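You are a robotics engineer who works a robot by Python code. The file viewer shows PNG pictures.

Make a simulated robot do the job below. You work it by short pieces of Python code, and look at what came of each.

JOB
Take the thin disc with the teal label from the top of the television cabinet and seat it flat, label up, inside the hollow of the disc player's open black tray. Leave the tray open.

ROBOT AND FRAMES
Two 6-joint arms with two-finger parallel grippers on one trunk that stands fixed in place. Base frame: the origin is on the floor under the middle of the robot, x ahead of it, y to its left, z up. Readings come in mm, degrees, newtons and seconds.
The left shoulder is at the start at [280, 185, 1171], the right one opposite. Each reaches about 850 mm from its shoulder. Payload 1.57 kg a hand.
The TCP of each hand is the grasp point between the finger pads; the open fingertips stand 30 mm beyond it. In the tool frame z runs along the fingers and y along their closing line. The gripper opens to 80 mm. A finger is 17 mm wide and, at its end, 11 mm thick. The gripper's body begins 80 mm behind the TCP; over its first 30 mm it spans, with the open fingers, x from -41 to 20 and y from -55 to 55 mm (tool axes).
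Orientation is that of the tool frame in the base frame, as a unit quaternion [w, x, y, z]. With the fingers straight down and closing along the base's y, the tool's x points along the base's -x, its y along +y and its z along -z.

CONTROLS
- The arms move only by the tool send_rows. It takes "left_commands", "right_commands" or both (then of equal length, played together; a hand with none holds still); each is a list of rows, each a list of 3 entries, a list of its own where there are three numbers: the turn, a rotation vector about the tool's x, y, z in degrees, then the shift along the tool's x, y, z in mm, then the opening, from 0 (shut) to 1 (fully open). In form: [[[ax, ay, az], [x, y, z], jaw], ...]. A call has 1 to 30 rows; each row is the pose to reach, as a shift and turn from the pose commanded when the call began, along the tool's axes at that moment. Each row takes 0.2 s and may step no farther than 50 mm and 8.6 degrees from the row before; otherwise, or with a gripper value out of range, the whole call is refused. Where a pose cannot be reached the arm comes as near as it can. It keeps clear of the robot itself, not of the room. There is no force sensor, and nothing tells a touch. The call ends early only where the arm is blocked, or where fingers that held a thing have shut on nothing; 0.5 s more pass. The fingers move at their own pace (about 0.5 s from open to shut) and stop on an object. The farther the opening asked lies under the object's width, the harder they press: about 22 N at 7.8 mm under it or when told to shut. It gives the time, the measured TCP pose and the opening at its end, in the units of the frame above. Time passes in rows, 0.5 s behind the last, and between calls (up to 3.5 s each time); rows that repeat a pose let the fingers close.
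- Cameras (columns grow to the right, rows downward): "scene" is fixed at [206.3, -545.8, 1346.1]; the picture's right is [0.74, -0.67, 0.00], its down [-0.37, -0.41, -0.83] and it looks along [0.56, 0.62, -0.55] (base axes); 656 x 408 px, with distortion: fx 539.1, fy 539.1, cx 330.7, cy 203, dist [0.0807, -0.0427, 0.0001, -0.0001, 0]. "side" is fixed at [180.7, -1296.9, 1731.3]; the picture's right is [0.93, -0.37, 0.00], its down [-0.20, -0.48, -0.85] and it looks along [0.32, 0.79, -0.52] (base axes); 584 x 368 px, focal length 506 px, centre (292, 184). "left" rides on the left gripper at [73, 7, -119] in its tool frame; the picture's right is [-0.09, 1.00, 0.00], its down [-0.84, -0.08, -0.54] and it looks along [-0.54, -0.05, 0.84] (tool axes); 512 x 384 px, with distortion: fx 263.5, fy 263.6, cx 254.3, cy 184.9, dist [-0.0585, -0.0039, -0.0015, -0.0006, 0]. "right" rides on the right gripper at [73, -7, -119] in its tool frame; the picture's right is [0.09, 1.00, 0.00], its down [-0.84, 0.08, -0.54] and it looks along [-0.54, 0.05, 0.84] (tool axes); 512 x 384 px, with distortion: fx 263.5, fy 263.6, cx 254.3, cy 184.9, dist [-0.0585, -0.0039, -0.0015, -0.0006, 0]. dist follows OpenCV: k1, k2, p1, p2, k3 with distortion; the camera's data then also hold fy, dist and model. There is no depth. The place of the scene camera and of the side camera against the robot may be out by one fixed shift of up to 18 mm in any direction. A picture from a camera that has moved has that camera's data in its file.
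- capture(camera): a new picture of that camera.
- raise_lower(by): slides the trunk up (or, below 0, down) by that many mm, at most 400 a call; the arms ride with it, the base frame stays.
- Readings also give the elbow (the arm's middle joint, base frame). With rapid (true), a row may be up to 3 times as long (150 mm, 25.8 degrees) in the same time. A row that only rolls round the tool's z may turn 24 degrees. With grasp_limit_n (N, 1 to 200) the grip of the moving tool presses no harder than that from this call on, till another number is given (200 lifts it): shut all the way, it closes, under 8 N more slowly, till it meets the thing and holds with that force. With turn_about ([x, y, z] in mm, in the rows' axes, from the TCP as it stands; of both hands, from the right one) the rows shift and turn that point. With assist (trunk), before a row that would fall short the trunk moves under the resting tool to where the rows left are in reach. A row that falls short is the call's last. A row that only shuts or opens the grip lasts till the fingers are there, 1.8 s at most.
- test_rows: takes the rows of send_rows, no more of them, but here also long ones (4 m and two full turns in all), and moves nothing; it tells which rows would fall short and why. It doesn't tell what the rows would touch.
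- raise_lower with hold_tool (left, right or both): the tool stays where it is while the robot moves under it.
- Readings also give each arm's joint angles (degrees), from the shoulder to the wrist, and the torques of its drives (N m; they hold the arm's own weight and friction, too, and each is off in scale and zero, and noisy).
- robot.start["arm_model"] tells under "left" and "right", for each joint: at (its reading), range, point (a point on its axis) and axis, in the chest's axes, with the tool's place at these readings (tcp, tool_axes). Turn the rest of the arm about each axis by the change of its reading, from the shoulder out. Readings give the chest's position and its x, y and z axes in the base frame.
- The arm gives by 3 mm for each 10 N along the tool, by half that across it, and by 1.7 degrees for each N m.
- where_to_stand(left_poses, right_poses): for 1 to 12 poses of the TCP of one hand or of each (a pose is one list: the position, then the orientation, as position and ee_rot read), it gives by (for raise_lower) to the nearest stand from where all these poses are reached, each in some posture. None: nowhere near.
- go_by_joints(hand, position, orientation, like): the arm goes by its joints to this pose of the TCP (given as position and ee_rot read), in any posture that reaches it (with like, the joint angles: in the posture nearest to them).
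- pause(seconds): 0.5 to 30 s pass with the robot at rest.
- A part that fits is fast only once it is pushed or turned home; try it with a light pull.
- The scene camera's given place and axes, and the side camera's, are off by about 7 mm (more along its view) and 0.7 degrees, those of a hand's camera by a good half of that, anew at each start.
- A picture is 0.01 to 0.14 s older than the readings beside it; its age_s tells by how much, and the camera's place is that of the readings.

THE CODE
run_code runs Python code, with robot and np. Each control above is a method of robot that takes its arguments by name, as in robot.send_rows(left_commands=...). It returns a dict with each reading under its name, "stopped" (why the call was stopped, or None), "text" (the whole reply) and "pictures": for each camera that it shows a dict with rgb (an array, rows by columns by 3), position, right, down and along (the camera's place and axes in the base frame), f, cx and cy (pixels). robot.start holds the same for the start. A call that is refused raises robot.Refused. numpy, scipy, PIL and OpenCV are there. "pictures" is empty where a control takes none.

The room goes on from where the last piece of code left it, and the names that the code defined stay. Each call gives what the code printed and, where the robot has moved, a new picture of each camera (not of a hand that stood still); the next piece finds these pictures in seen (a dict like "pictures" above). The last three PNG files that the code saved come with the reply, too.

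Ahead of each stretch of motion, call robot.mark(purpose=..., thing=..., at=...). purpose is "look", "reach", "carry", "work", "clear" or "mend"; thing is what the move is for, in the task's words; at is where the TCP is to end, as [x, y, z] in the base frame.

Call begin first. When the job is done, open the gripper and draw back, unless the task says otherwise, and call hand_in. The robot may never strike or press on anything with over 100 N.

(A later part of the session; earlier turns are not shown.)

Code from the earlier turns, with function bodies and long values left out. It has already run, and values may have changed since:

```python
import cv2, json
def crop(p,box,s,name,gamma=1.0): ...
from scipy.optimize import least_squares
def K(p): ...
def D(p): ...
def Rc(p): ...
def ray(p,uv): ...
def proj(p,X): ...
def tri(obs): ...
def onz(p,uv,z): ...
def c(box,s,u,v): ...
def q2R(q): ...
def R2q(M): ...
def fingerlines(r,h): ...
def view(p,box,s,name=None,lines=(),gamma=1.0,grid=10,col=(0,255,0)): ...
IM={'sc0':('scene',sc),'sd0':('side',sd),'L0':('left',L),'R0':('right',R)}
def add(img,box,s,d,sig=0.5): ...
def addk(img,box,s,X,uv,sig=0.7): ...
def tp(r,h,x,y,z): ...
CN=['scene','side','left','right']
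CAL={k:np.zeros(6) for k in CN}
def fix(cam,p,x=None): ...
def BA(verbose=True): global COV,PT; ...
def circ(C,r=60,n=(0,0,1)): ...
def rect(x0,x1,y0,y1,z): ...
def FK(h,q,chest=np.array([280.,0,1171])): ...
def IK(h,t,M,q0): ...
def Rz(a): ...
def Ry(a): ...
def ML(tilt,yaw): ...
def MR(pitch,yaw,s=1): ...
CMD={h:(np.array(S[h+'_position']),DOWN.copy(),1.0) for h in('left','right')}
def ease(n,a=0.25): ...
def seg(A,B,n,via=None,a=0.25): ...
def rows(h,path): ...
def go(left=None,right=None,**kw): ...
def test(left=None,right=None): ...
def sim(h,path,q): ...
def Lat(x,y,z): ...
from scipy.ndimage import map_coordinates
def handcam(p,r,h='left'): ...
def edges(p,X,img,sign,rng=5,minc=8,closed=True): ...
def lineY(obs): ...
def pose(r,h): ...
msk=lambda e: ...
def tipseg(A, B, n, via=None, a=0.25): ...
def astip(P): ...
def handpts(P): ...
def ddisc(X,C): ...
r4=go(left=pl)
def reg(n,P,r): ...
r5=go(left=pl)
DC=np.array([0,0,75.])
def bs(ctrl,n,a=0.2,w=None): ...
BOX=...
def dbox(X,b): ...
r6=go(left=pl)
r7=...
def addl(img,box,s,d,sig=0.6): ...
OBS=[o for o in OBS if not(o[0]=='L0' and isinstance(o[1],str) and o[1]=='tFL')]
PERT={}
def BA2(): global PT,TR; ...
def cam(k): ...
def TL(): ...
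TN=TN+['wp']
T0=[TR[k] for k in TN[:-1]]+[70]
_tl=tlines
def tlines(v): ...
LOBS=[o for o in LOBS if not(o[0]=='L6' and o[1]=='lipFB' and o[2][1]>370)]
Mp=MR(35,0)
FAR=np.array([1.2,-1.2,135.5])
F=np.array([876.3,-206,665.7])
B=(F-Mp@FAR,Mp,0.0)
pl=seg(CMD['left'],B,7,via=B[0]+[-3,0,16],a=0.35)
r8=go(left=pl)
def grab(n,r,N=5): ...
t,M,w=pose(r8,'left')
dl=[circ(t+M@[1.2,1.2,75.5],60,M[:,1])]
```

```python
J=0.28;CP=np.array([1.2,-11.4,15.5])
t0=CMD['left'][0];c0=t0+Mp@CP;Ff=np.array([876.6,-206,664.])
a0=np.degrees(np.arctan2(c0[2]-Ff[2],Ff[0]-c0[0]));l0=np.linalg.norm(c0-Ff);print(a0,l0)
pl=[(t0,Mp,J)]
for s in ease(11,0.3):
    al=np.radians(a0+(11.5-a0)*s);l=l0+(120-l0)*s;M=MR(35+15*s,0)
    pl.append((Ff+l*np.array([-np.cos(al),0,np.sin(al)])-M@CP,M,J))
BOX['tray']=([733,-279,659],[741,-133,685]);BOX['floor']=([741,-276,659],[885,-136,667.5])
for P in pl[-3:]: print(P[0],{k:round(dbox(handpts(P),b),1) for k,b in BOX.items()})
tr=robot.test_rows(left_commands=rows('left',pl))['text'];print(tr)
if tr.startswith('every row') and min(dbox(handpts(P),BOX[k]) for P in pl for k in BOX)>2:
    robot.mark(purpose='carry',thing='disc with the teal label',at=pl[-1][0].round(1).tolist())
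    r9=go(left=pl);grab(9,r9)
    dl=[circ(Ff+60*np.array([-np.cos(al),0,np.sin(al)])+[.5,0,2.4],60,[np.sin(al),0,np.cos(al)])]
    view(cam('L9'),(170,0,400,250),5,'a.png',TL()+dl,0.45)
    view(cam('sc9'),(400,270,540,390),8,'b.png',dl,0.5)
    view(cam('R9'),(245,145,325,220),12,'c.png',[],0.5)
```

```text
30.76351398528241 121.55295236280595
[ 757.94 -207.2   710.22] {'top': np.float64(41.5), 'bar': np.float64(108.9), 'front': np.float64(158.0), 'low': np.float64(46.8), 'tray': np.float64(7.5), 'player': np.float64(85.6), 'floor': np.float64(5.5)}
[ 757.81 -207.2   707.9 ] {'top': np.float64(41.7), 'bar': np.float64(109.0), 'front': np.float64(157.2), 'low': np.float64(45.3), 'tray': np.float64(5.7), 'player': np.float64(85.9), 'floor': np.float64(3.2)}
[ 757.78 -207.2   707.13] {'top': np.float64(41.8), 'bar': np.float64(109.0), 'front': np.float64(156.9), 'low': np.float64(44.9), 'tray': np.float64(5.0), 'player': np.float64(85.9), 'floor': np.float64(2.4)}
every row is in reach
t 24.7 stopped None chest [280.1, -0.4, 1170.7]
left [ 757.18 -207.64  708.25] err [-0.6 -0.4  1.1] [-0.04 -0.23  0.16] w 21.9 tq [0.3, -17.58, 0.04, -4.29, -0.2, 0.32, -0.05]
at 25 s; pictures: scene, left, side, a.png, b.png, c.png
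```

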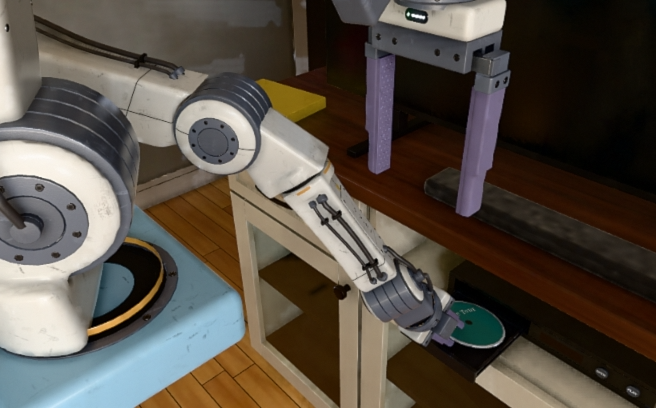

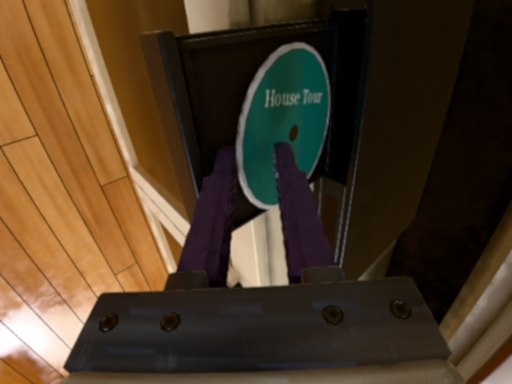

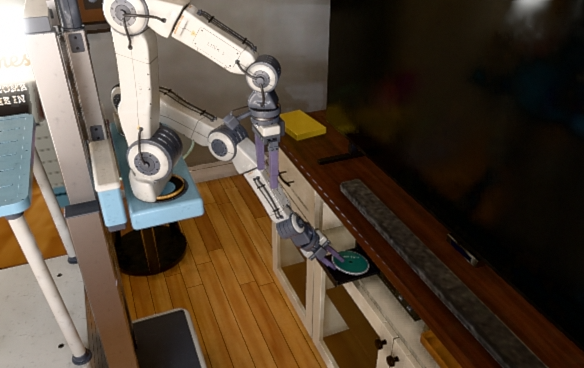

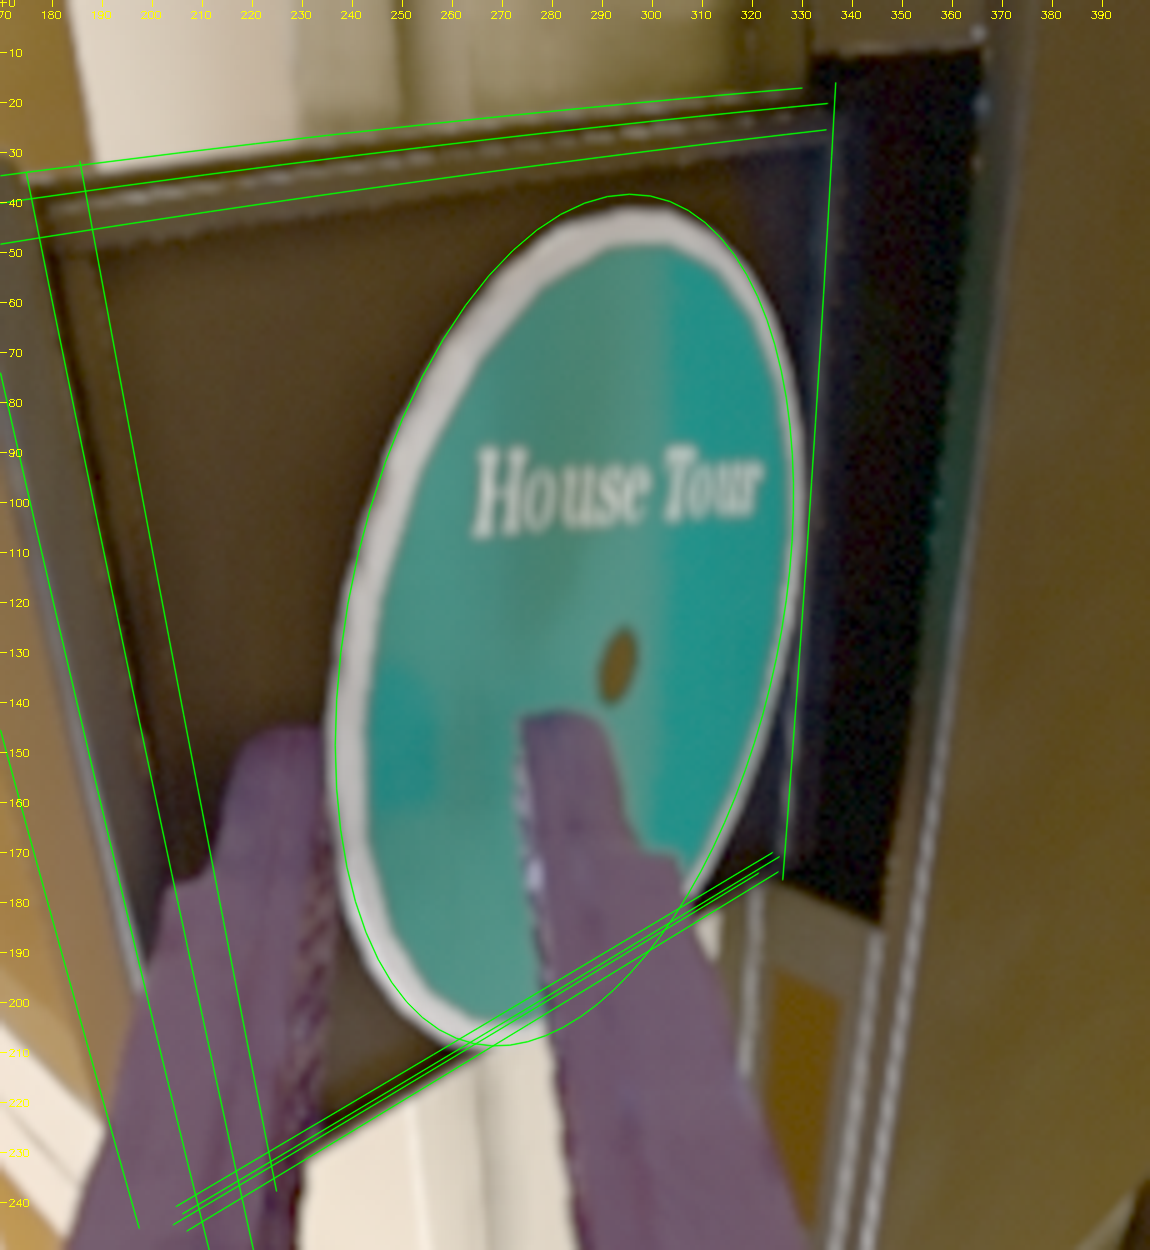

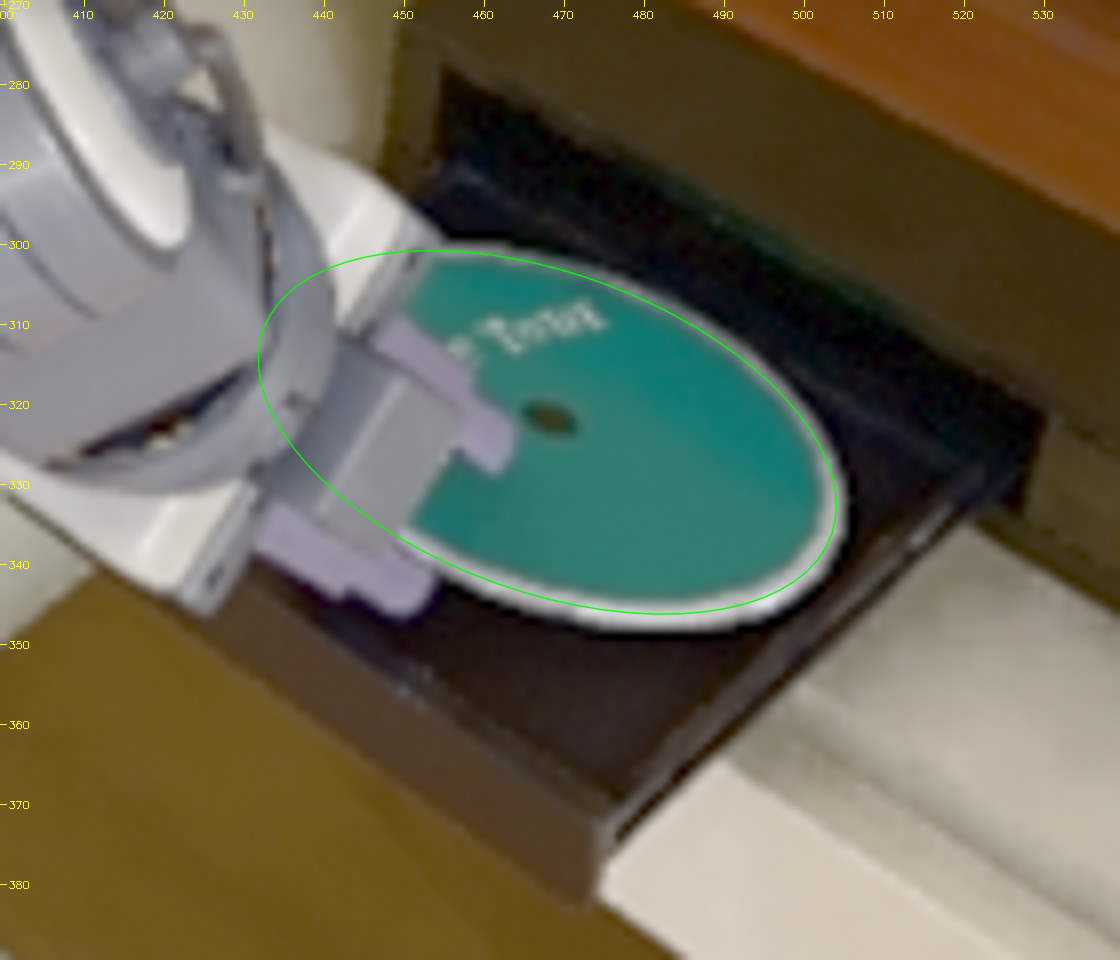

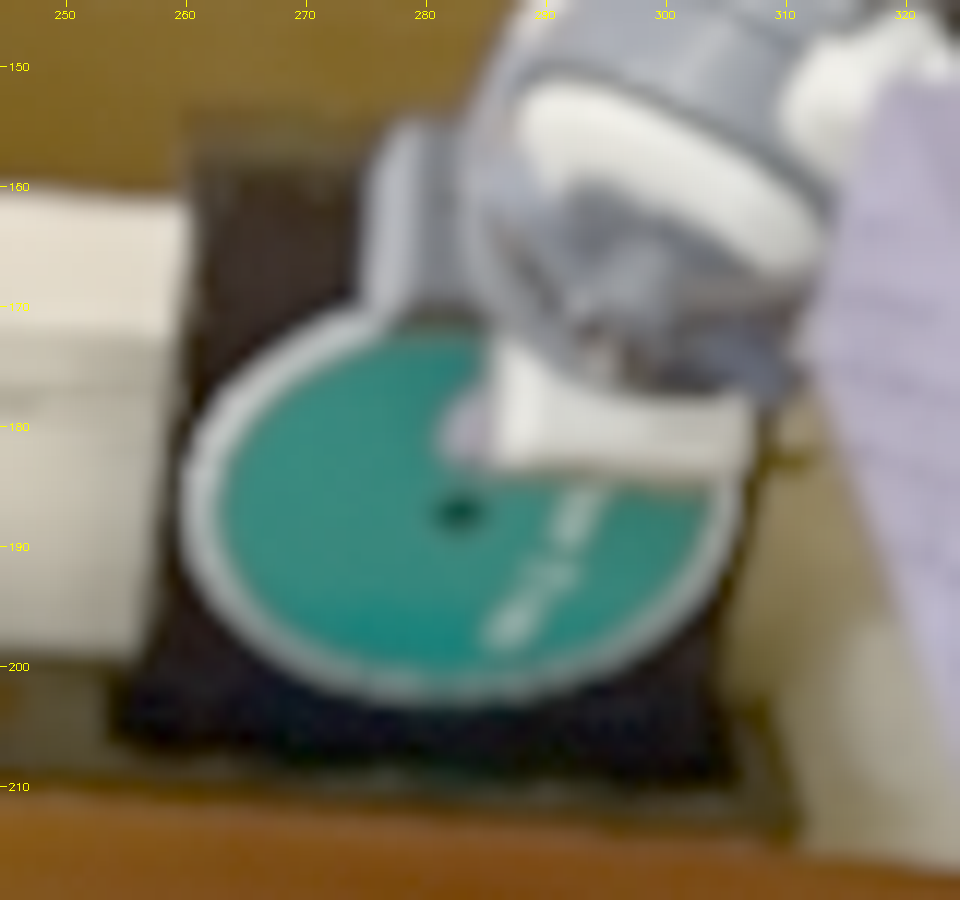

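```python
t0,M,_=CMD['left']
pl=[(t0-M[:,2]*d,M,J) for d in(1.5,4,7,10,13,16,19,23,29,37,44,48)]
robot.mark(purpose='clear',thing='disc with the teal label',at=pl[-1][0].round(1).tolist())
r10=go(left=pl);grab(10,r10)
dl=[circ([817.3,-206.3,667],60)]
view(cam('L10'),(170,0,400,250),5,'a.png',[],0.45)
view(cam('sc10'),(400,270,540,390),8,'b.png',dl,0.5)
view(cam('R10'),(245,145,325,220),12,'c.png',[],0.5);
```

```text
t 27.8 stopped None chest [280.1, -0.4, 1170.7]
left [ 727.14 -207.12  744.08] err [0.2 0.1 0.2] [-0.07 -0.24  0.13] w 21.9 tq [-0.59, -17.69, 0.0, -3.4, -0.3, 0.65, 0.02]
at 28 s; pictures: scene, left, side, a.png, b.png, c.png
```

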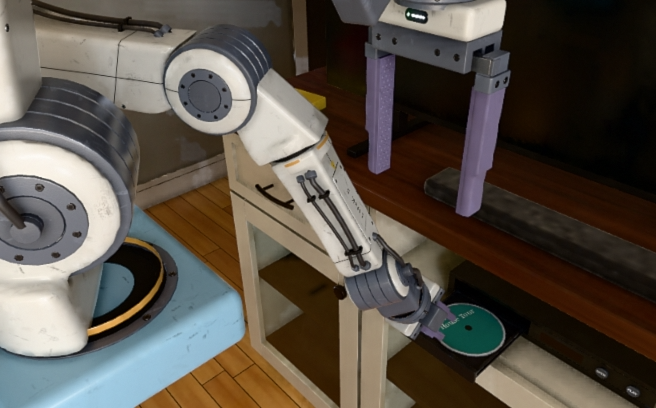

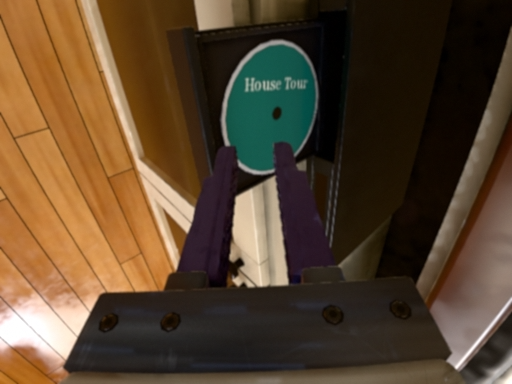

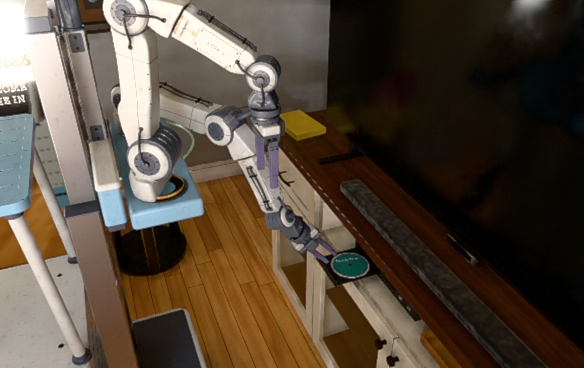

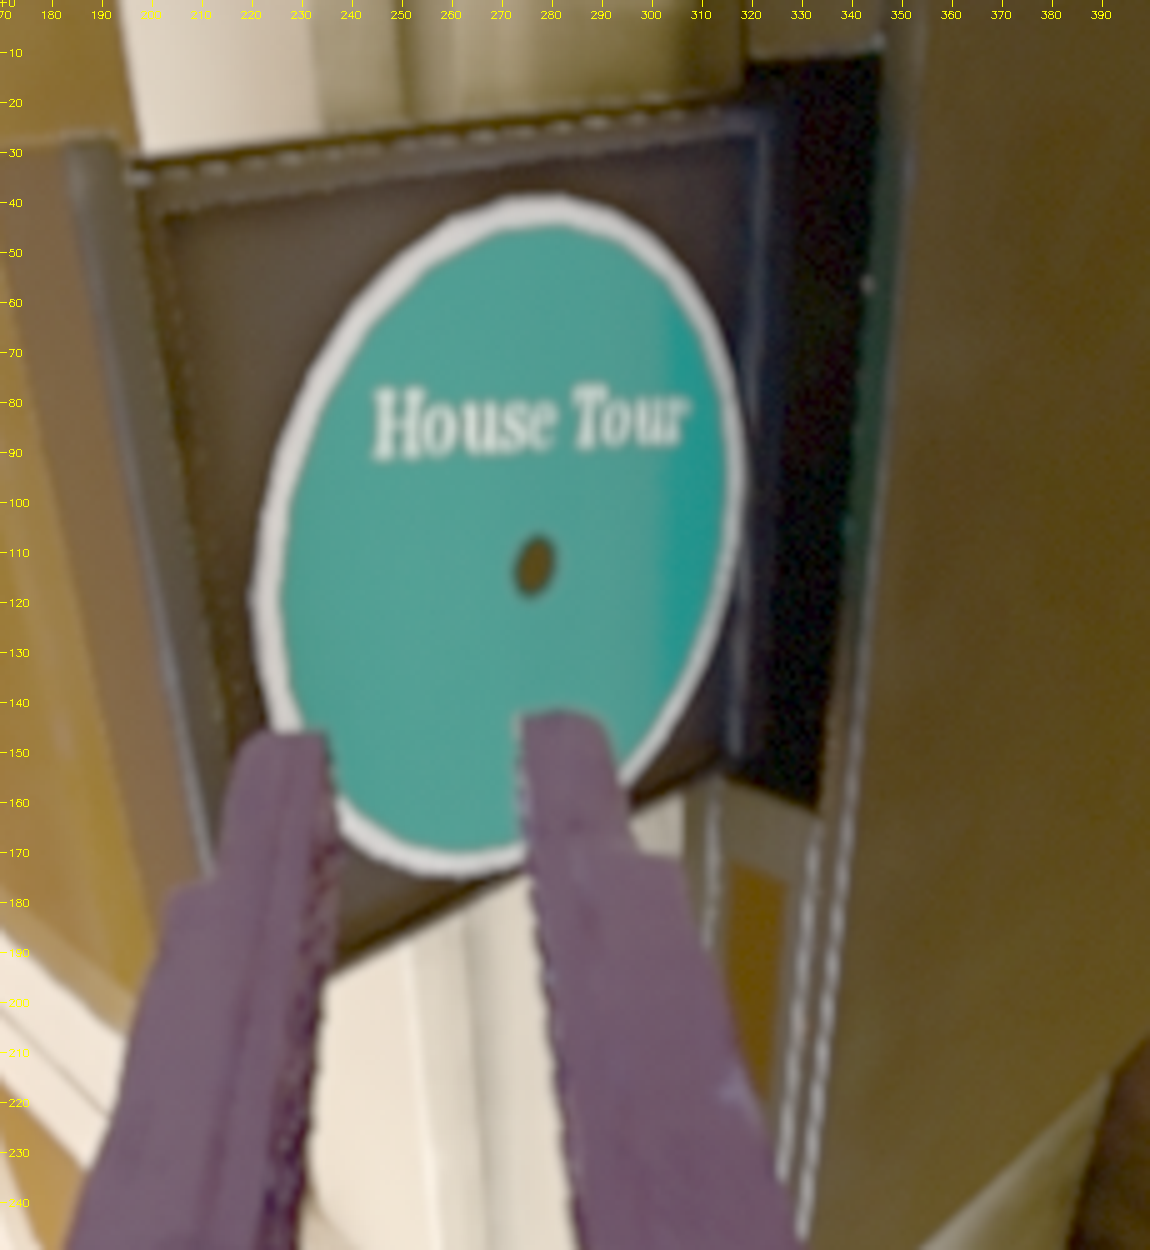

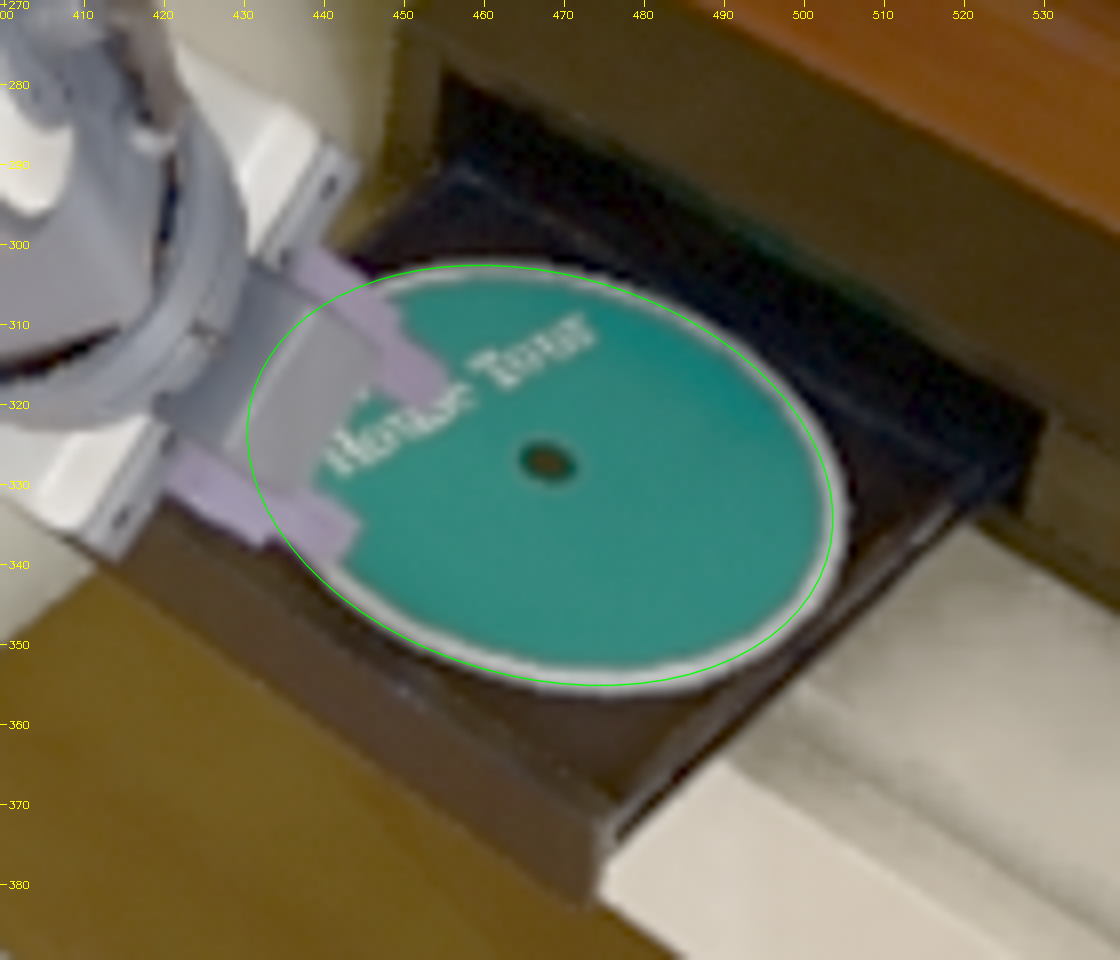

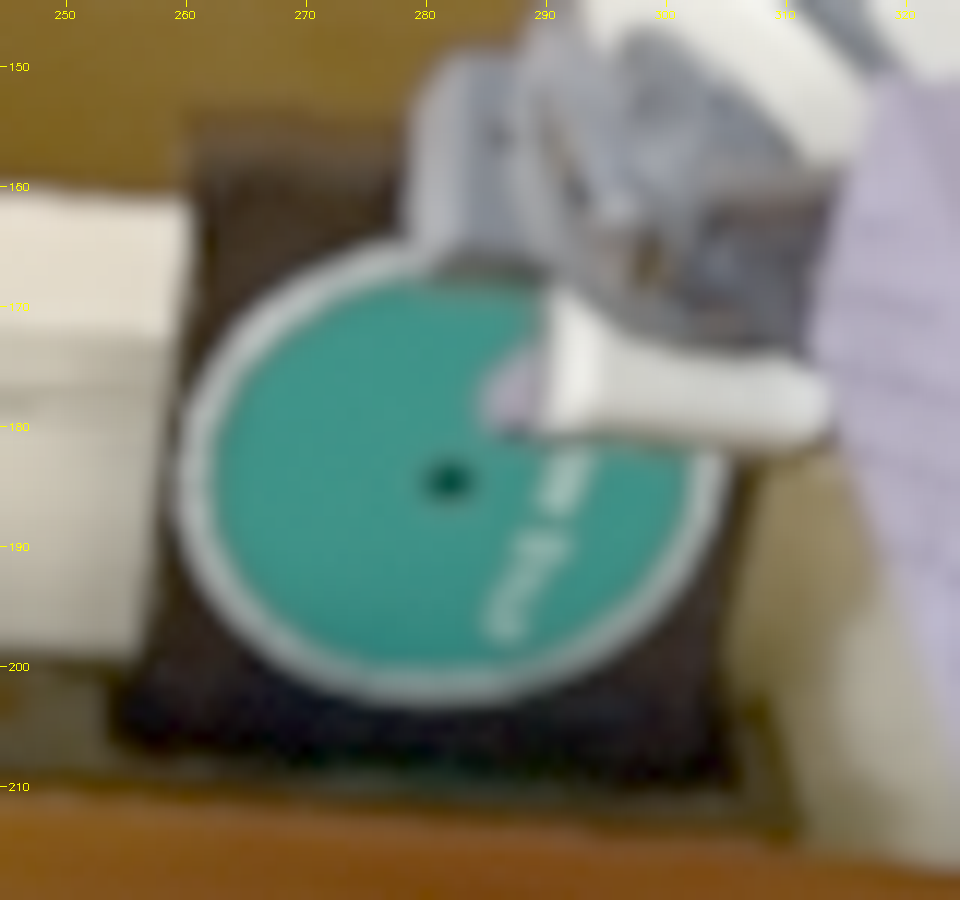

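```python
LOBS=[o for o in LOBS if not(o[1]=='RinM' and abs(o[2][0]-209.5)<1)]
addl('L10',(170,0),5,dict(LoutT=[(140,178),(395,146),(600,122)],LinT=[(195,209),(320,188),(690,141)],back=[(764,135),(757,320),(740,650)],lipFT=[(78,190),(170,700),(208,865)],lipBT=[(122,150)],LoutB=[(145,156),(320,136)],RoutT=[(335,977),(480,897)],front=[(170,300),(200,480)]))
addl('L9',(170,0),5,dict(LoutT=[(90,208),(250,186),(710,123)],LinT=[(150,240),(470,190)],back=[(836,160),(788,730)],LoutB=[(100,172),(295,146)],RoutT=[(312,1158),(412,1096)],lipFT=[(70,700),(137,985)]))
addl('L8',(100,0),6,dict(LoutT=[(225,262),(720,186)],LinT=[(325,292),(415,275),(533,256)],front=[(335,1100),(362,1180)],LoutB=[(75,255),(310,217)]))
add('L10',(170,0),5,dict(d10=(535,566),slotTL=(883,53)));add('sc10',(400,270),8,dict(d10=(547,462)));add('R10',(245,145),12,dict(d10=(449,481)))
add('L9',(170,0),5,dict(d9=(618,665),slotTL=(983,46)));add('sc9',(400,270),8,dict(d9=(550,420)));add('R9',(245,145),12,dict(d9=(458,512)))
T0=[TR[k] for k in TN];BA2();print(PT['d10'],PT['d9'])
def fitdisc(keys,C):
    E={}
    for k in keys:
        p=cam(k);im=p['rgb'].astype(float);e=edges(p,circ(C,56.3),im[...,0],1,2.5,15)
        # keep edges whose outside is the white rim, not a finger
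        ctr=proj(p,C)[0];n=(e-ctr)/np.linalg.norm(e-ctr,axis=1)[:,None];o=e+1.2*n;i=e-2.5*n
        g=lambda P,ch:map_coordinates(im[...,ch],[P[:,1],P[:,0]],order=1)
        E[k]=e[(g(o,1)>g(o,0)-12)&(g(i,1)>g(i,0)+25)]
    def f(x,ks):
        n=np.array([np.radians(x[3]),np.radians(x[4]),1]);r=[]
        for k in ks:
            p=cam(k)
            for u in E[k]:
                o,d=ray(p,u);X=o+d*((x[:3]-o)@n)/(d@n);r.append(np.linalg.norm(X-x[:3])-56.3)
        return r
    for ks in [[k] for k in keys]+[keys]:
        s=least_squares(f,np.r_[C,0,0],args=(ks,),loss='soft_l1',f_scale=.3);print(ks,len(s.fun),s.x,s.fun.std().round(2),(np.sqrt(np.diag(np.linalg.inv(s.jac.T@s.jac)))*s.fun.std()))
fitdisc(['L10','sc10'],PT['d10'])
print('reference on the cabinet');fitdisc(['L3','sc4'],PT['disc3'])
view(cam('sc10'),(465,315,525,375),16,'a.png',[],0.5)
view(cam('L10'),(230,135,325,200),12,'b.png',[],0.5)
view(cam('L10'),(195,10,335,135),9,'c.png',[],0.5);
```

```text
scene [-1.48 -4.84 -1.64  0.62  0.13  0.94]
side [ -2.74 -13.77   6.42  -0.47   0.17   0.4 ]
left [-0.04 -1.7  -0.6  -0.45 -0.03 -0.7 ]
right [ 3.17 -1.9   3.   -0.3  -0.19  0.09]
L0 [ 0.7   0.01 -1.81  0.01  0.17  0.09]
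L1 [ 0.04  0.54  0.49 -0.05 -0.02  0.02]
L10 [ 0.7   0.05  0.11 -0.03  0.05 -0.05]
L2 [ 0.2  -0.14 -0.02  0.01  0.02  0.  ]
L3 [ 0.03 -0.62 -0.34  0.01 -0.02 -0.19]
L4 [-0.9  -0.22 -0.01  0.07 -0.04 -0.  ]
L5 [-0.87  0.03 -0.48 -0.02 -0.17  0.02]
L6 [-0.   -0.19 -0.05  0.05  0.   -0.02]
L7 [-0.65  0.07  0.95 -0.01 -0.03 -0.  ]
L8 [-0.06  0.32  0.17 -0.03  0.   -0.01]
L9 [ 0.02 -0.41  0.08 -0.01 -0.    0.02]
{'xl0': (734.3, 1.0), 'xl1': (740.6, 1.0), 'zl0': (658.2, 1.6), 'zl1': (683.0, 1.4), 'xb': (882.4, 1.0), 'xf': (754.6, 0.7), 'zw': (664.9, 0.8), 'zb': (661.2, 0.8), 'yc': (-208.0, 0.5), 'wo': (67.7, 0.3), 'wi': (63.7, 0.3), 'yaw': (-0.0, 0.1), 'wp': (70.3, 0.3)}
rms 0.805980747173568 1.1849478643483295
big sc0 hj1 [-1.2  2.1]
big sc0 hj2 [-2.8  0.6]
big sd0 bk4t [ 3.  -0.5]
big sc0 tFL [-3.3  0.5]
big sc0 [ 567.42  261.4  1044.4 ] [-0.  -2.6]
big sc0 [ 567.6  170.4 1044.4] [-0.5 -2.7]
big sc1 footc2 [-0.9 -2.4]
big L7 tFRb [ 2.1 -0.5]
big sc4 [740.54  -7.09 849.93] [-1.1 -2.4]
big L7 lipFB -2.4
big L7 RinM 9.2
[ 820.28 -210.52  665.33] [ 821.9  -208.84  675.66]
['L10'] 63 [ 819.19 -209.86  666.14    0.74   -0.12] 0.21 [0.14 0.08 0.17 0.08 0.09]
['sc10'] 54 [ 813.23 -213.95  672.55    0.37    0.48] 0.25 [1.65 0.78 1.8  0.16 0.14]
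['L10', 'sc10'] 117 [ 820.3  -210.46  664.77   -0.01   -0.12] 0.33 [0.17 0.07 0.17 0.08 0.11]
reference on the cabinet
['L3'] 60 [812.85  18.57 867.16   0.17   0.58] 0.18 [0.09 0.05 0.09 0.06 0.08]
['sc4'] 56 [806.27  11.92 870.79   0.09   0.81] 0.3 [0.93 0.83 0.72 0.1  0.09]
['L3', 'sc4'] 116 [813.81  18.14 865.57  -0.69   0.34] 0.67 [0.29 0.22 0.23 0.16 0.23]
at 28 s; pictures: a.png, b.png, c.png
```

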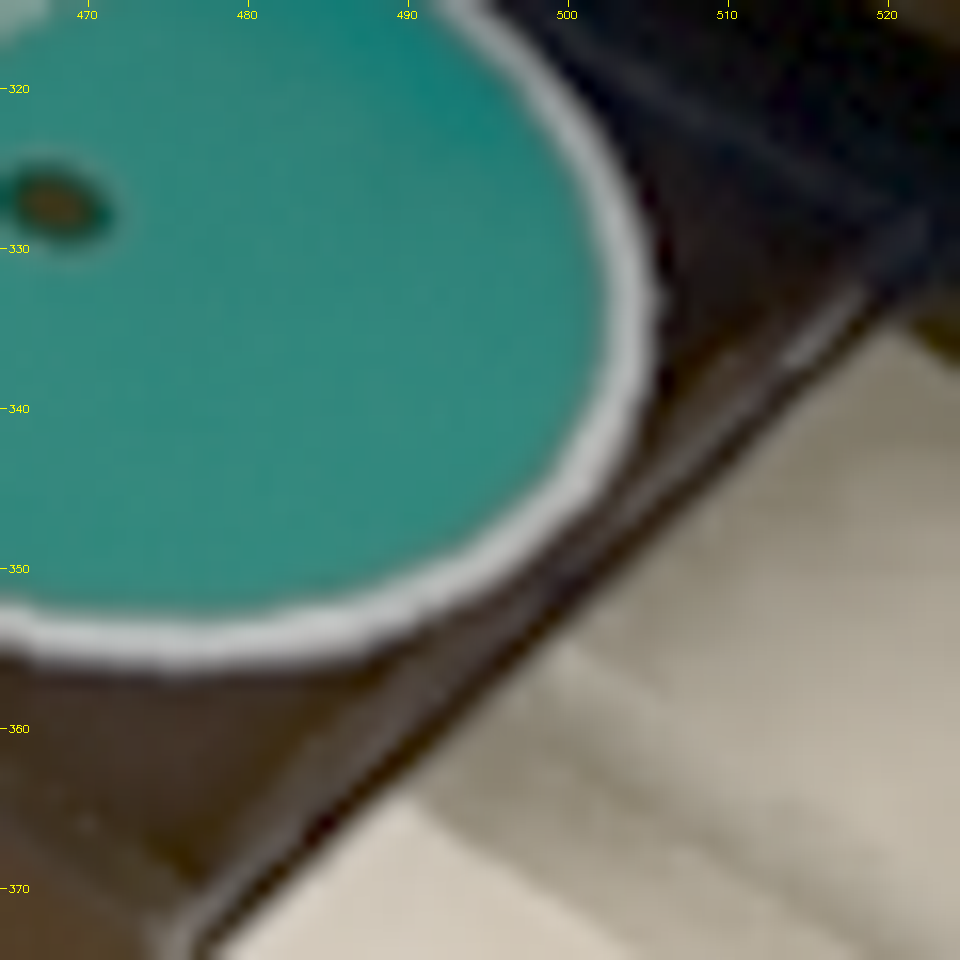

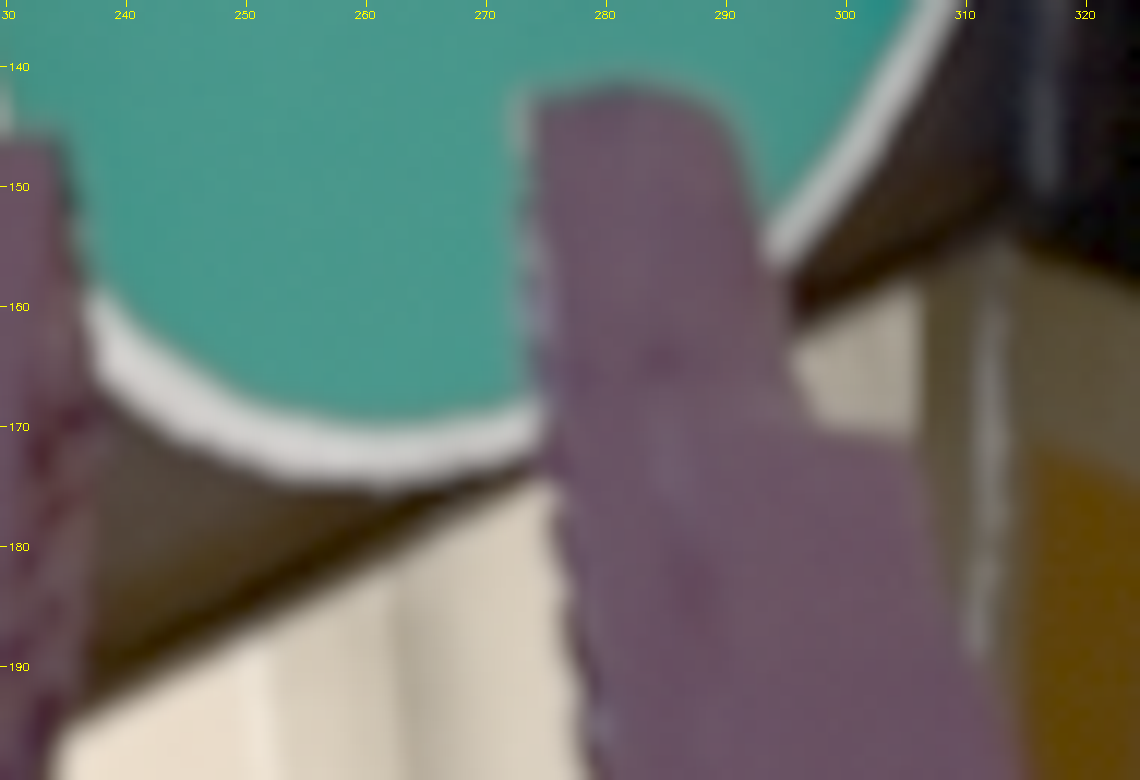

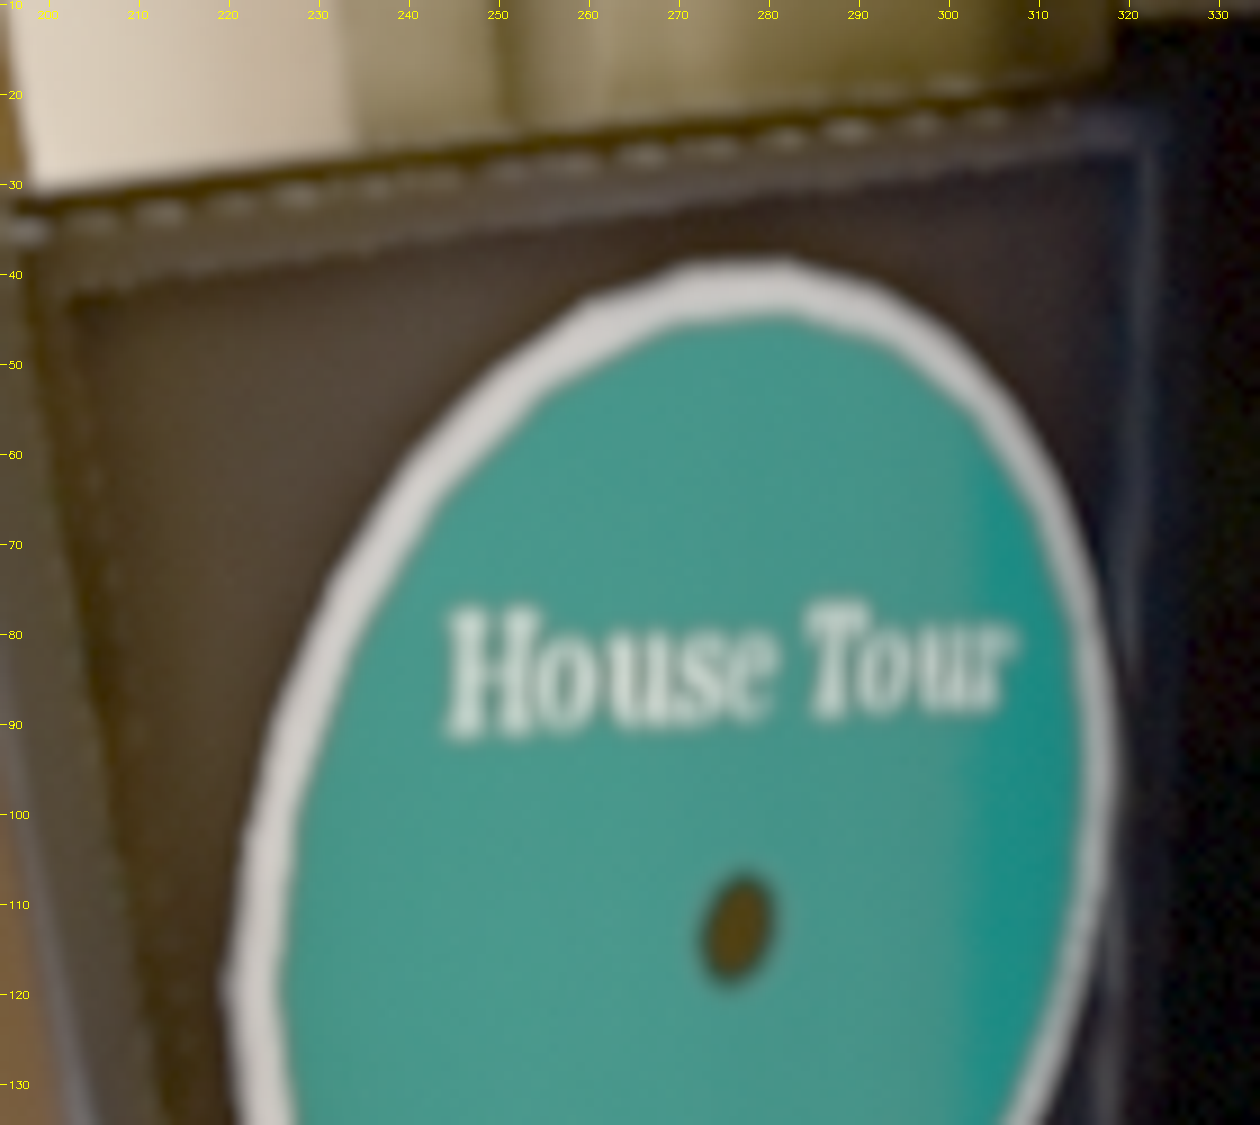

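```python
B=(np.array([668,-175,815.]),MR(55,0),1.0)
pl=seg(CMD['left'],B,7,via=CMD['left'][0]+[-25,0,45],a=0.3)
cl=[min(dbox(handpts(P),b) for b in BOX.values()) for P in pl];print(np.round(cl))
tr=robot.test_rows(left_commands=rows('left',pl))['text'];print(tr)
if tr.startswith('every row') and min(cl)>12:
    robot.mark(purpose='clear',thing='disc with the teal label',at=B[0].tolist())
    r11=go(left=pl);grab(11,r11)
    fitdisc(['L11','sc11'],PT['d10'])
    view(cam('L11'),(215,30,365,190),7,'a.png',[],0.45)
    view(cam('sc11'),(390,260,550,400),7,'b.png',[],0.45)
    view(cam('R11'),(245,145,325,220),12,'c.png',[],0.5)
```

```text
[26. 40. 55. 54. 51. 54. 55.]
every row is in reach
t 29.6 stopped None chest [280.1, -0.4, 1170.7]
left [ 668.6  -176.66  814.5 ] err [ 0.6 -1.7 -0.5] [-0.08 -0.23 -0.2 ] w 79.6 tq [0.11, -16.43, -0.01, -2.71, -0.05, 0.47, -0.08]
['L11'] 73 [ 818.89 -209.35  664.52    0.92   -0.33] 0.16 [0.13 0.07 0.16 0.06 0.06]
['sc11'] 73 [ 813.51 -213.83  672.21    0.34    0.52] 0.24 [0.66 0.36 0.74 0.1  0.1 ]
['L11', 'sc11'] 146 [ 819.75 -209.66  664.02    0.52   -0.41] 0.79 [0.29 0.14 0.28 0.29 0.25]
at 30 s; pictures: scene, left, side, a.png, b.png, c.png
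```

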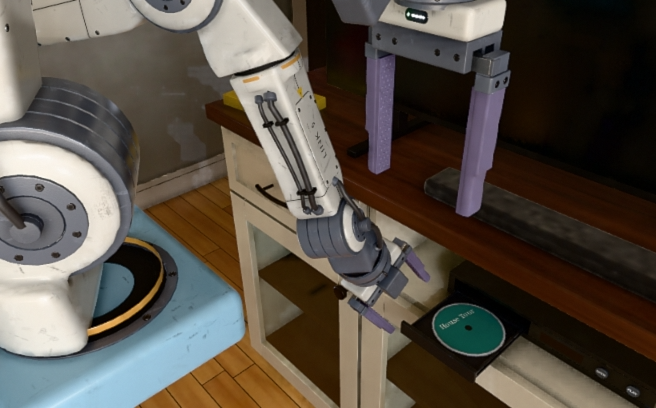

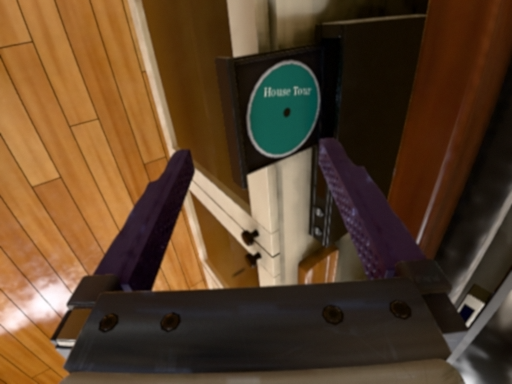

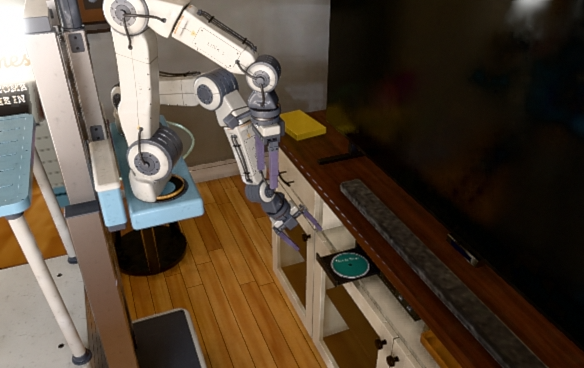

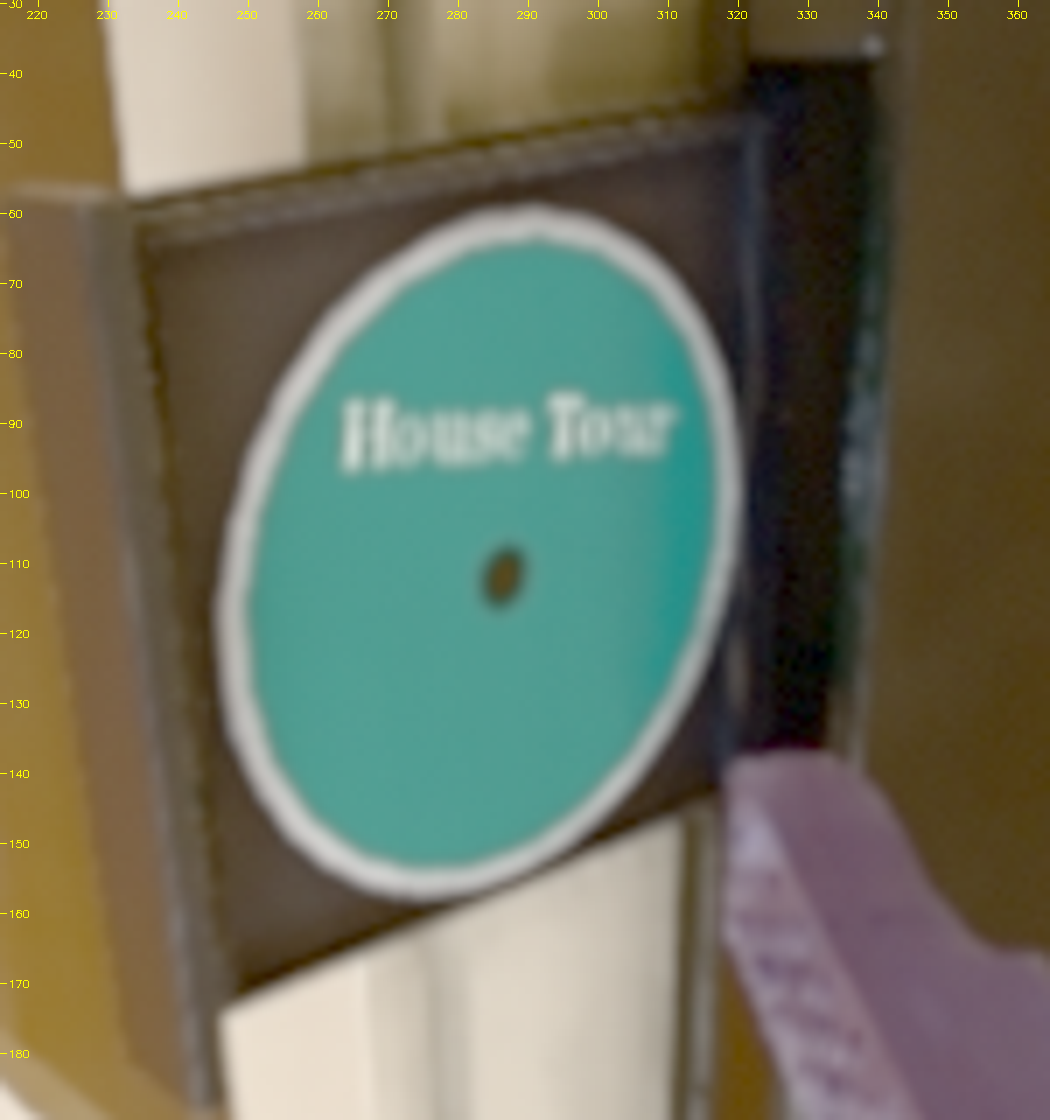

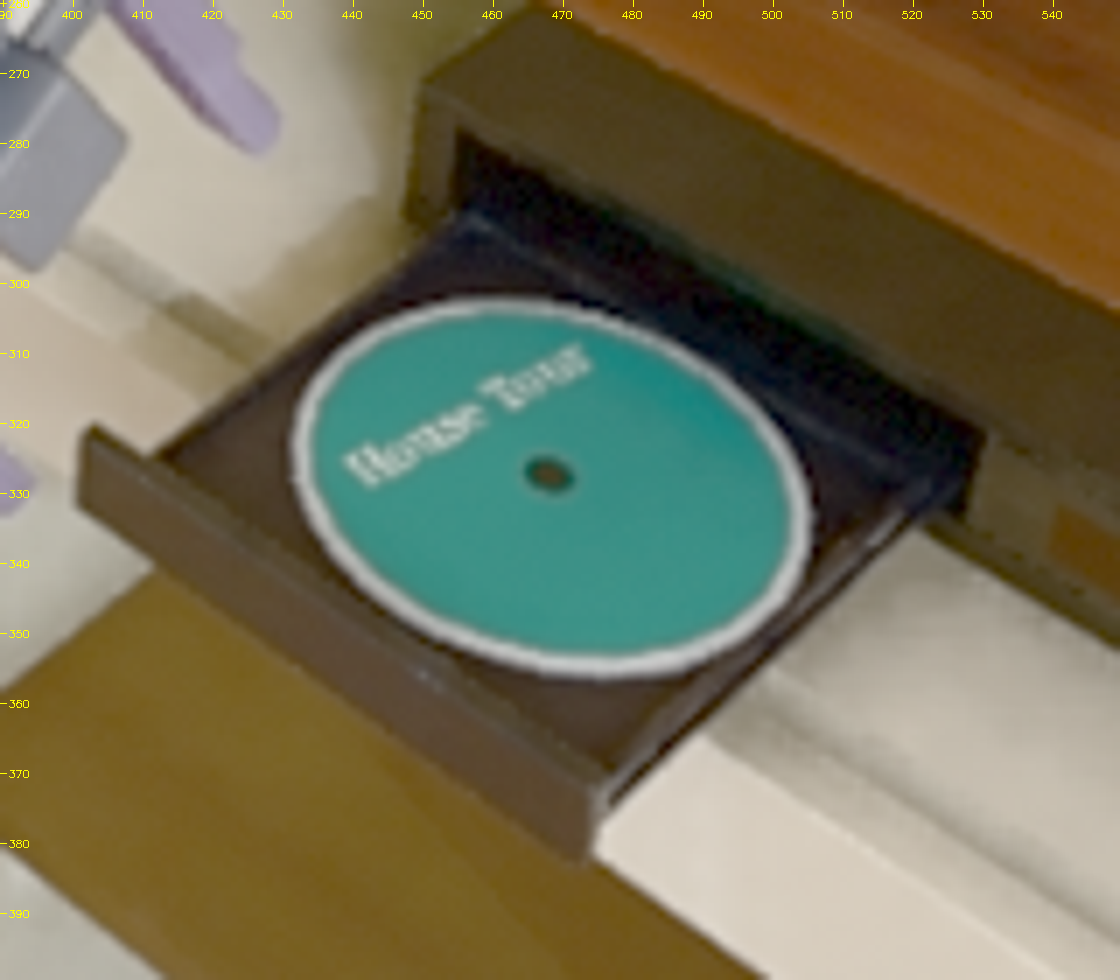

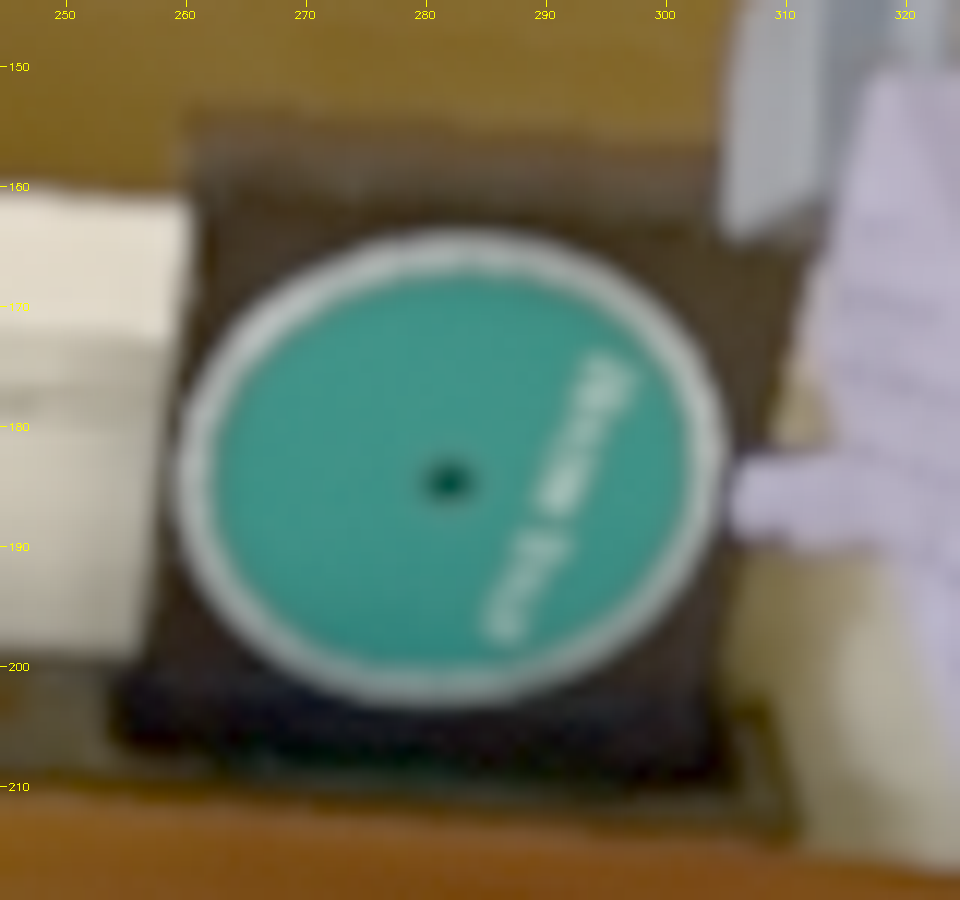

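Request:
hand_in()

```text
Handed in.
```

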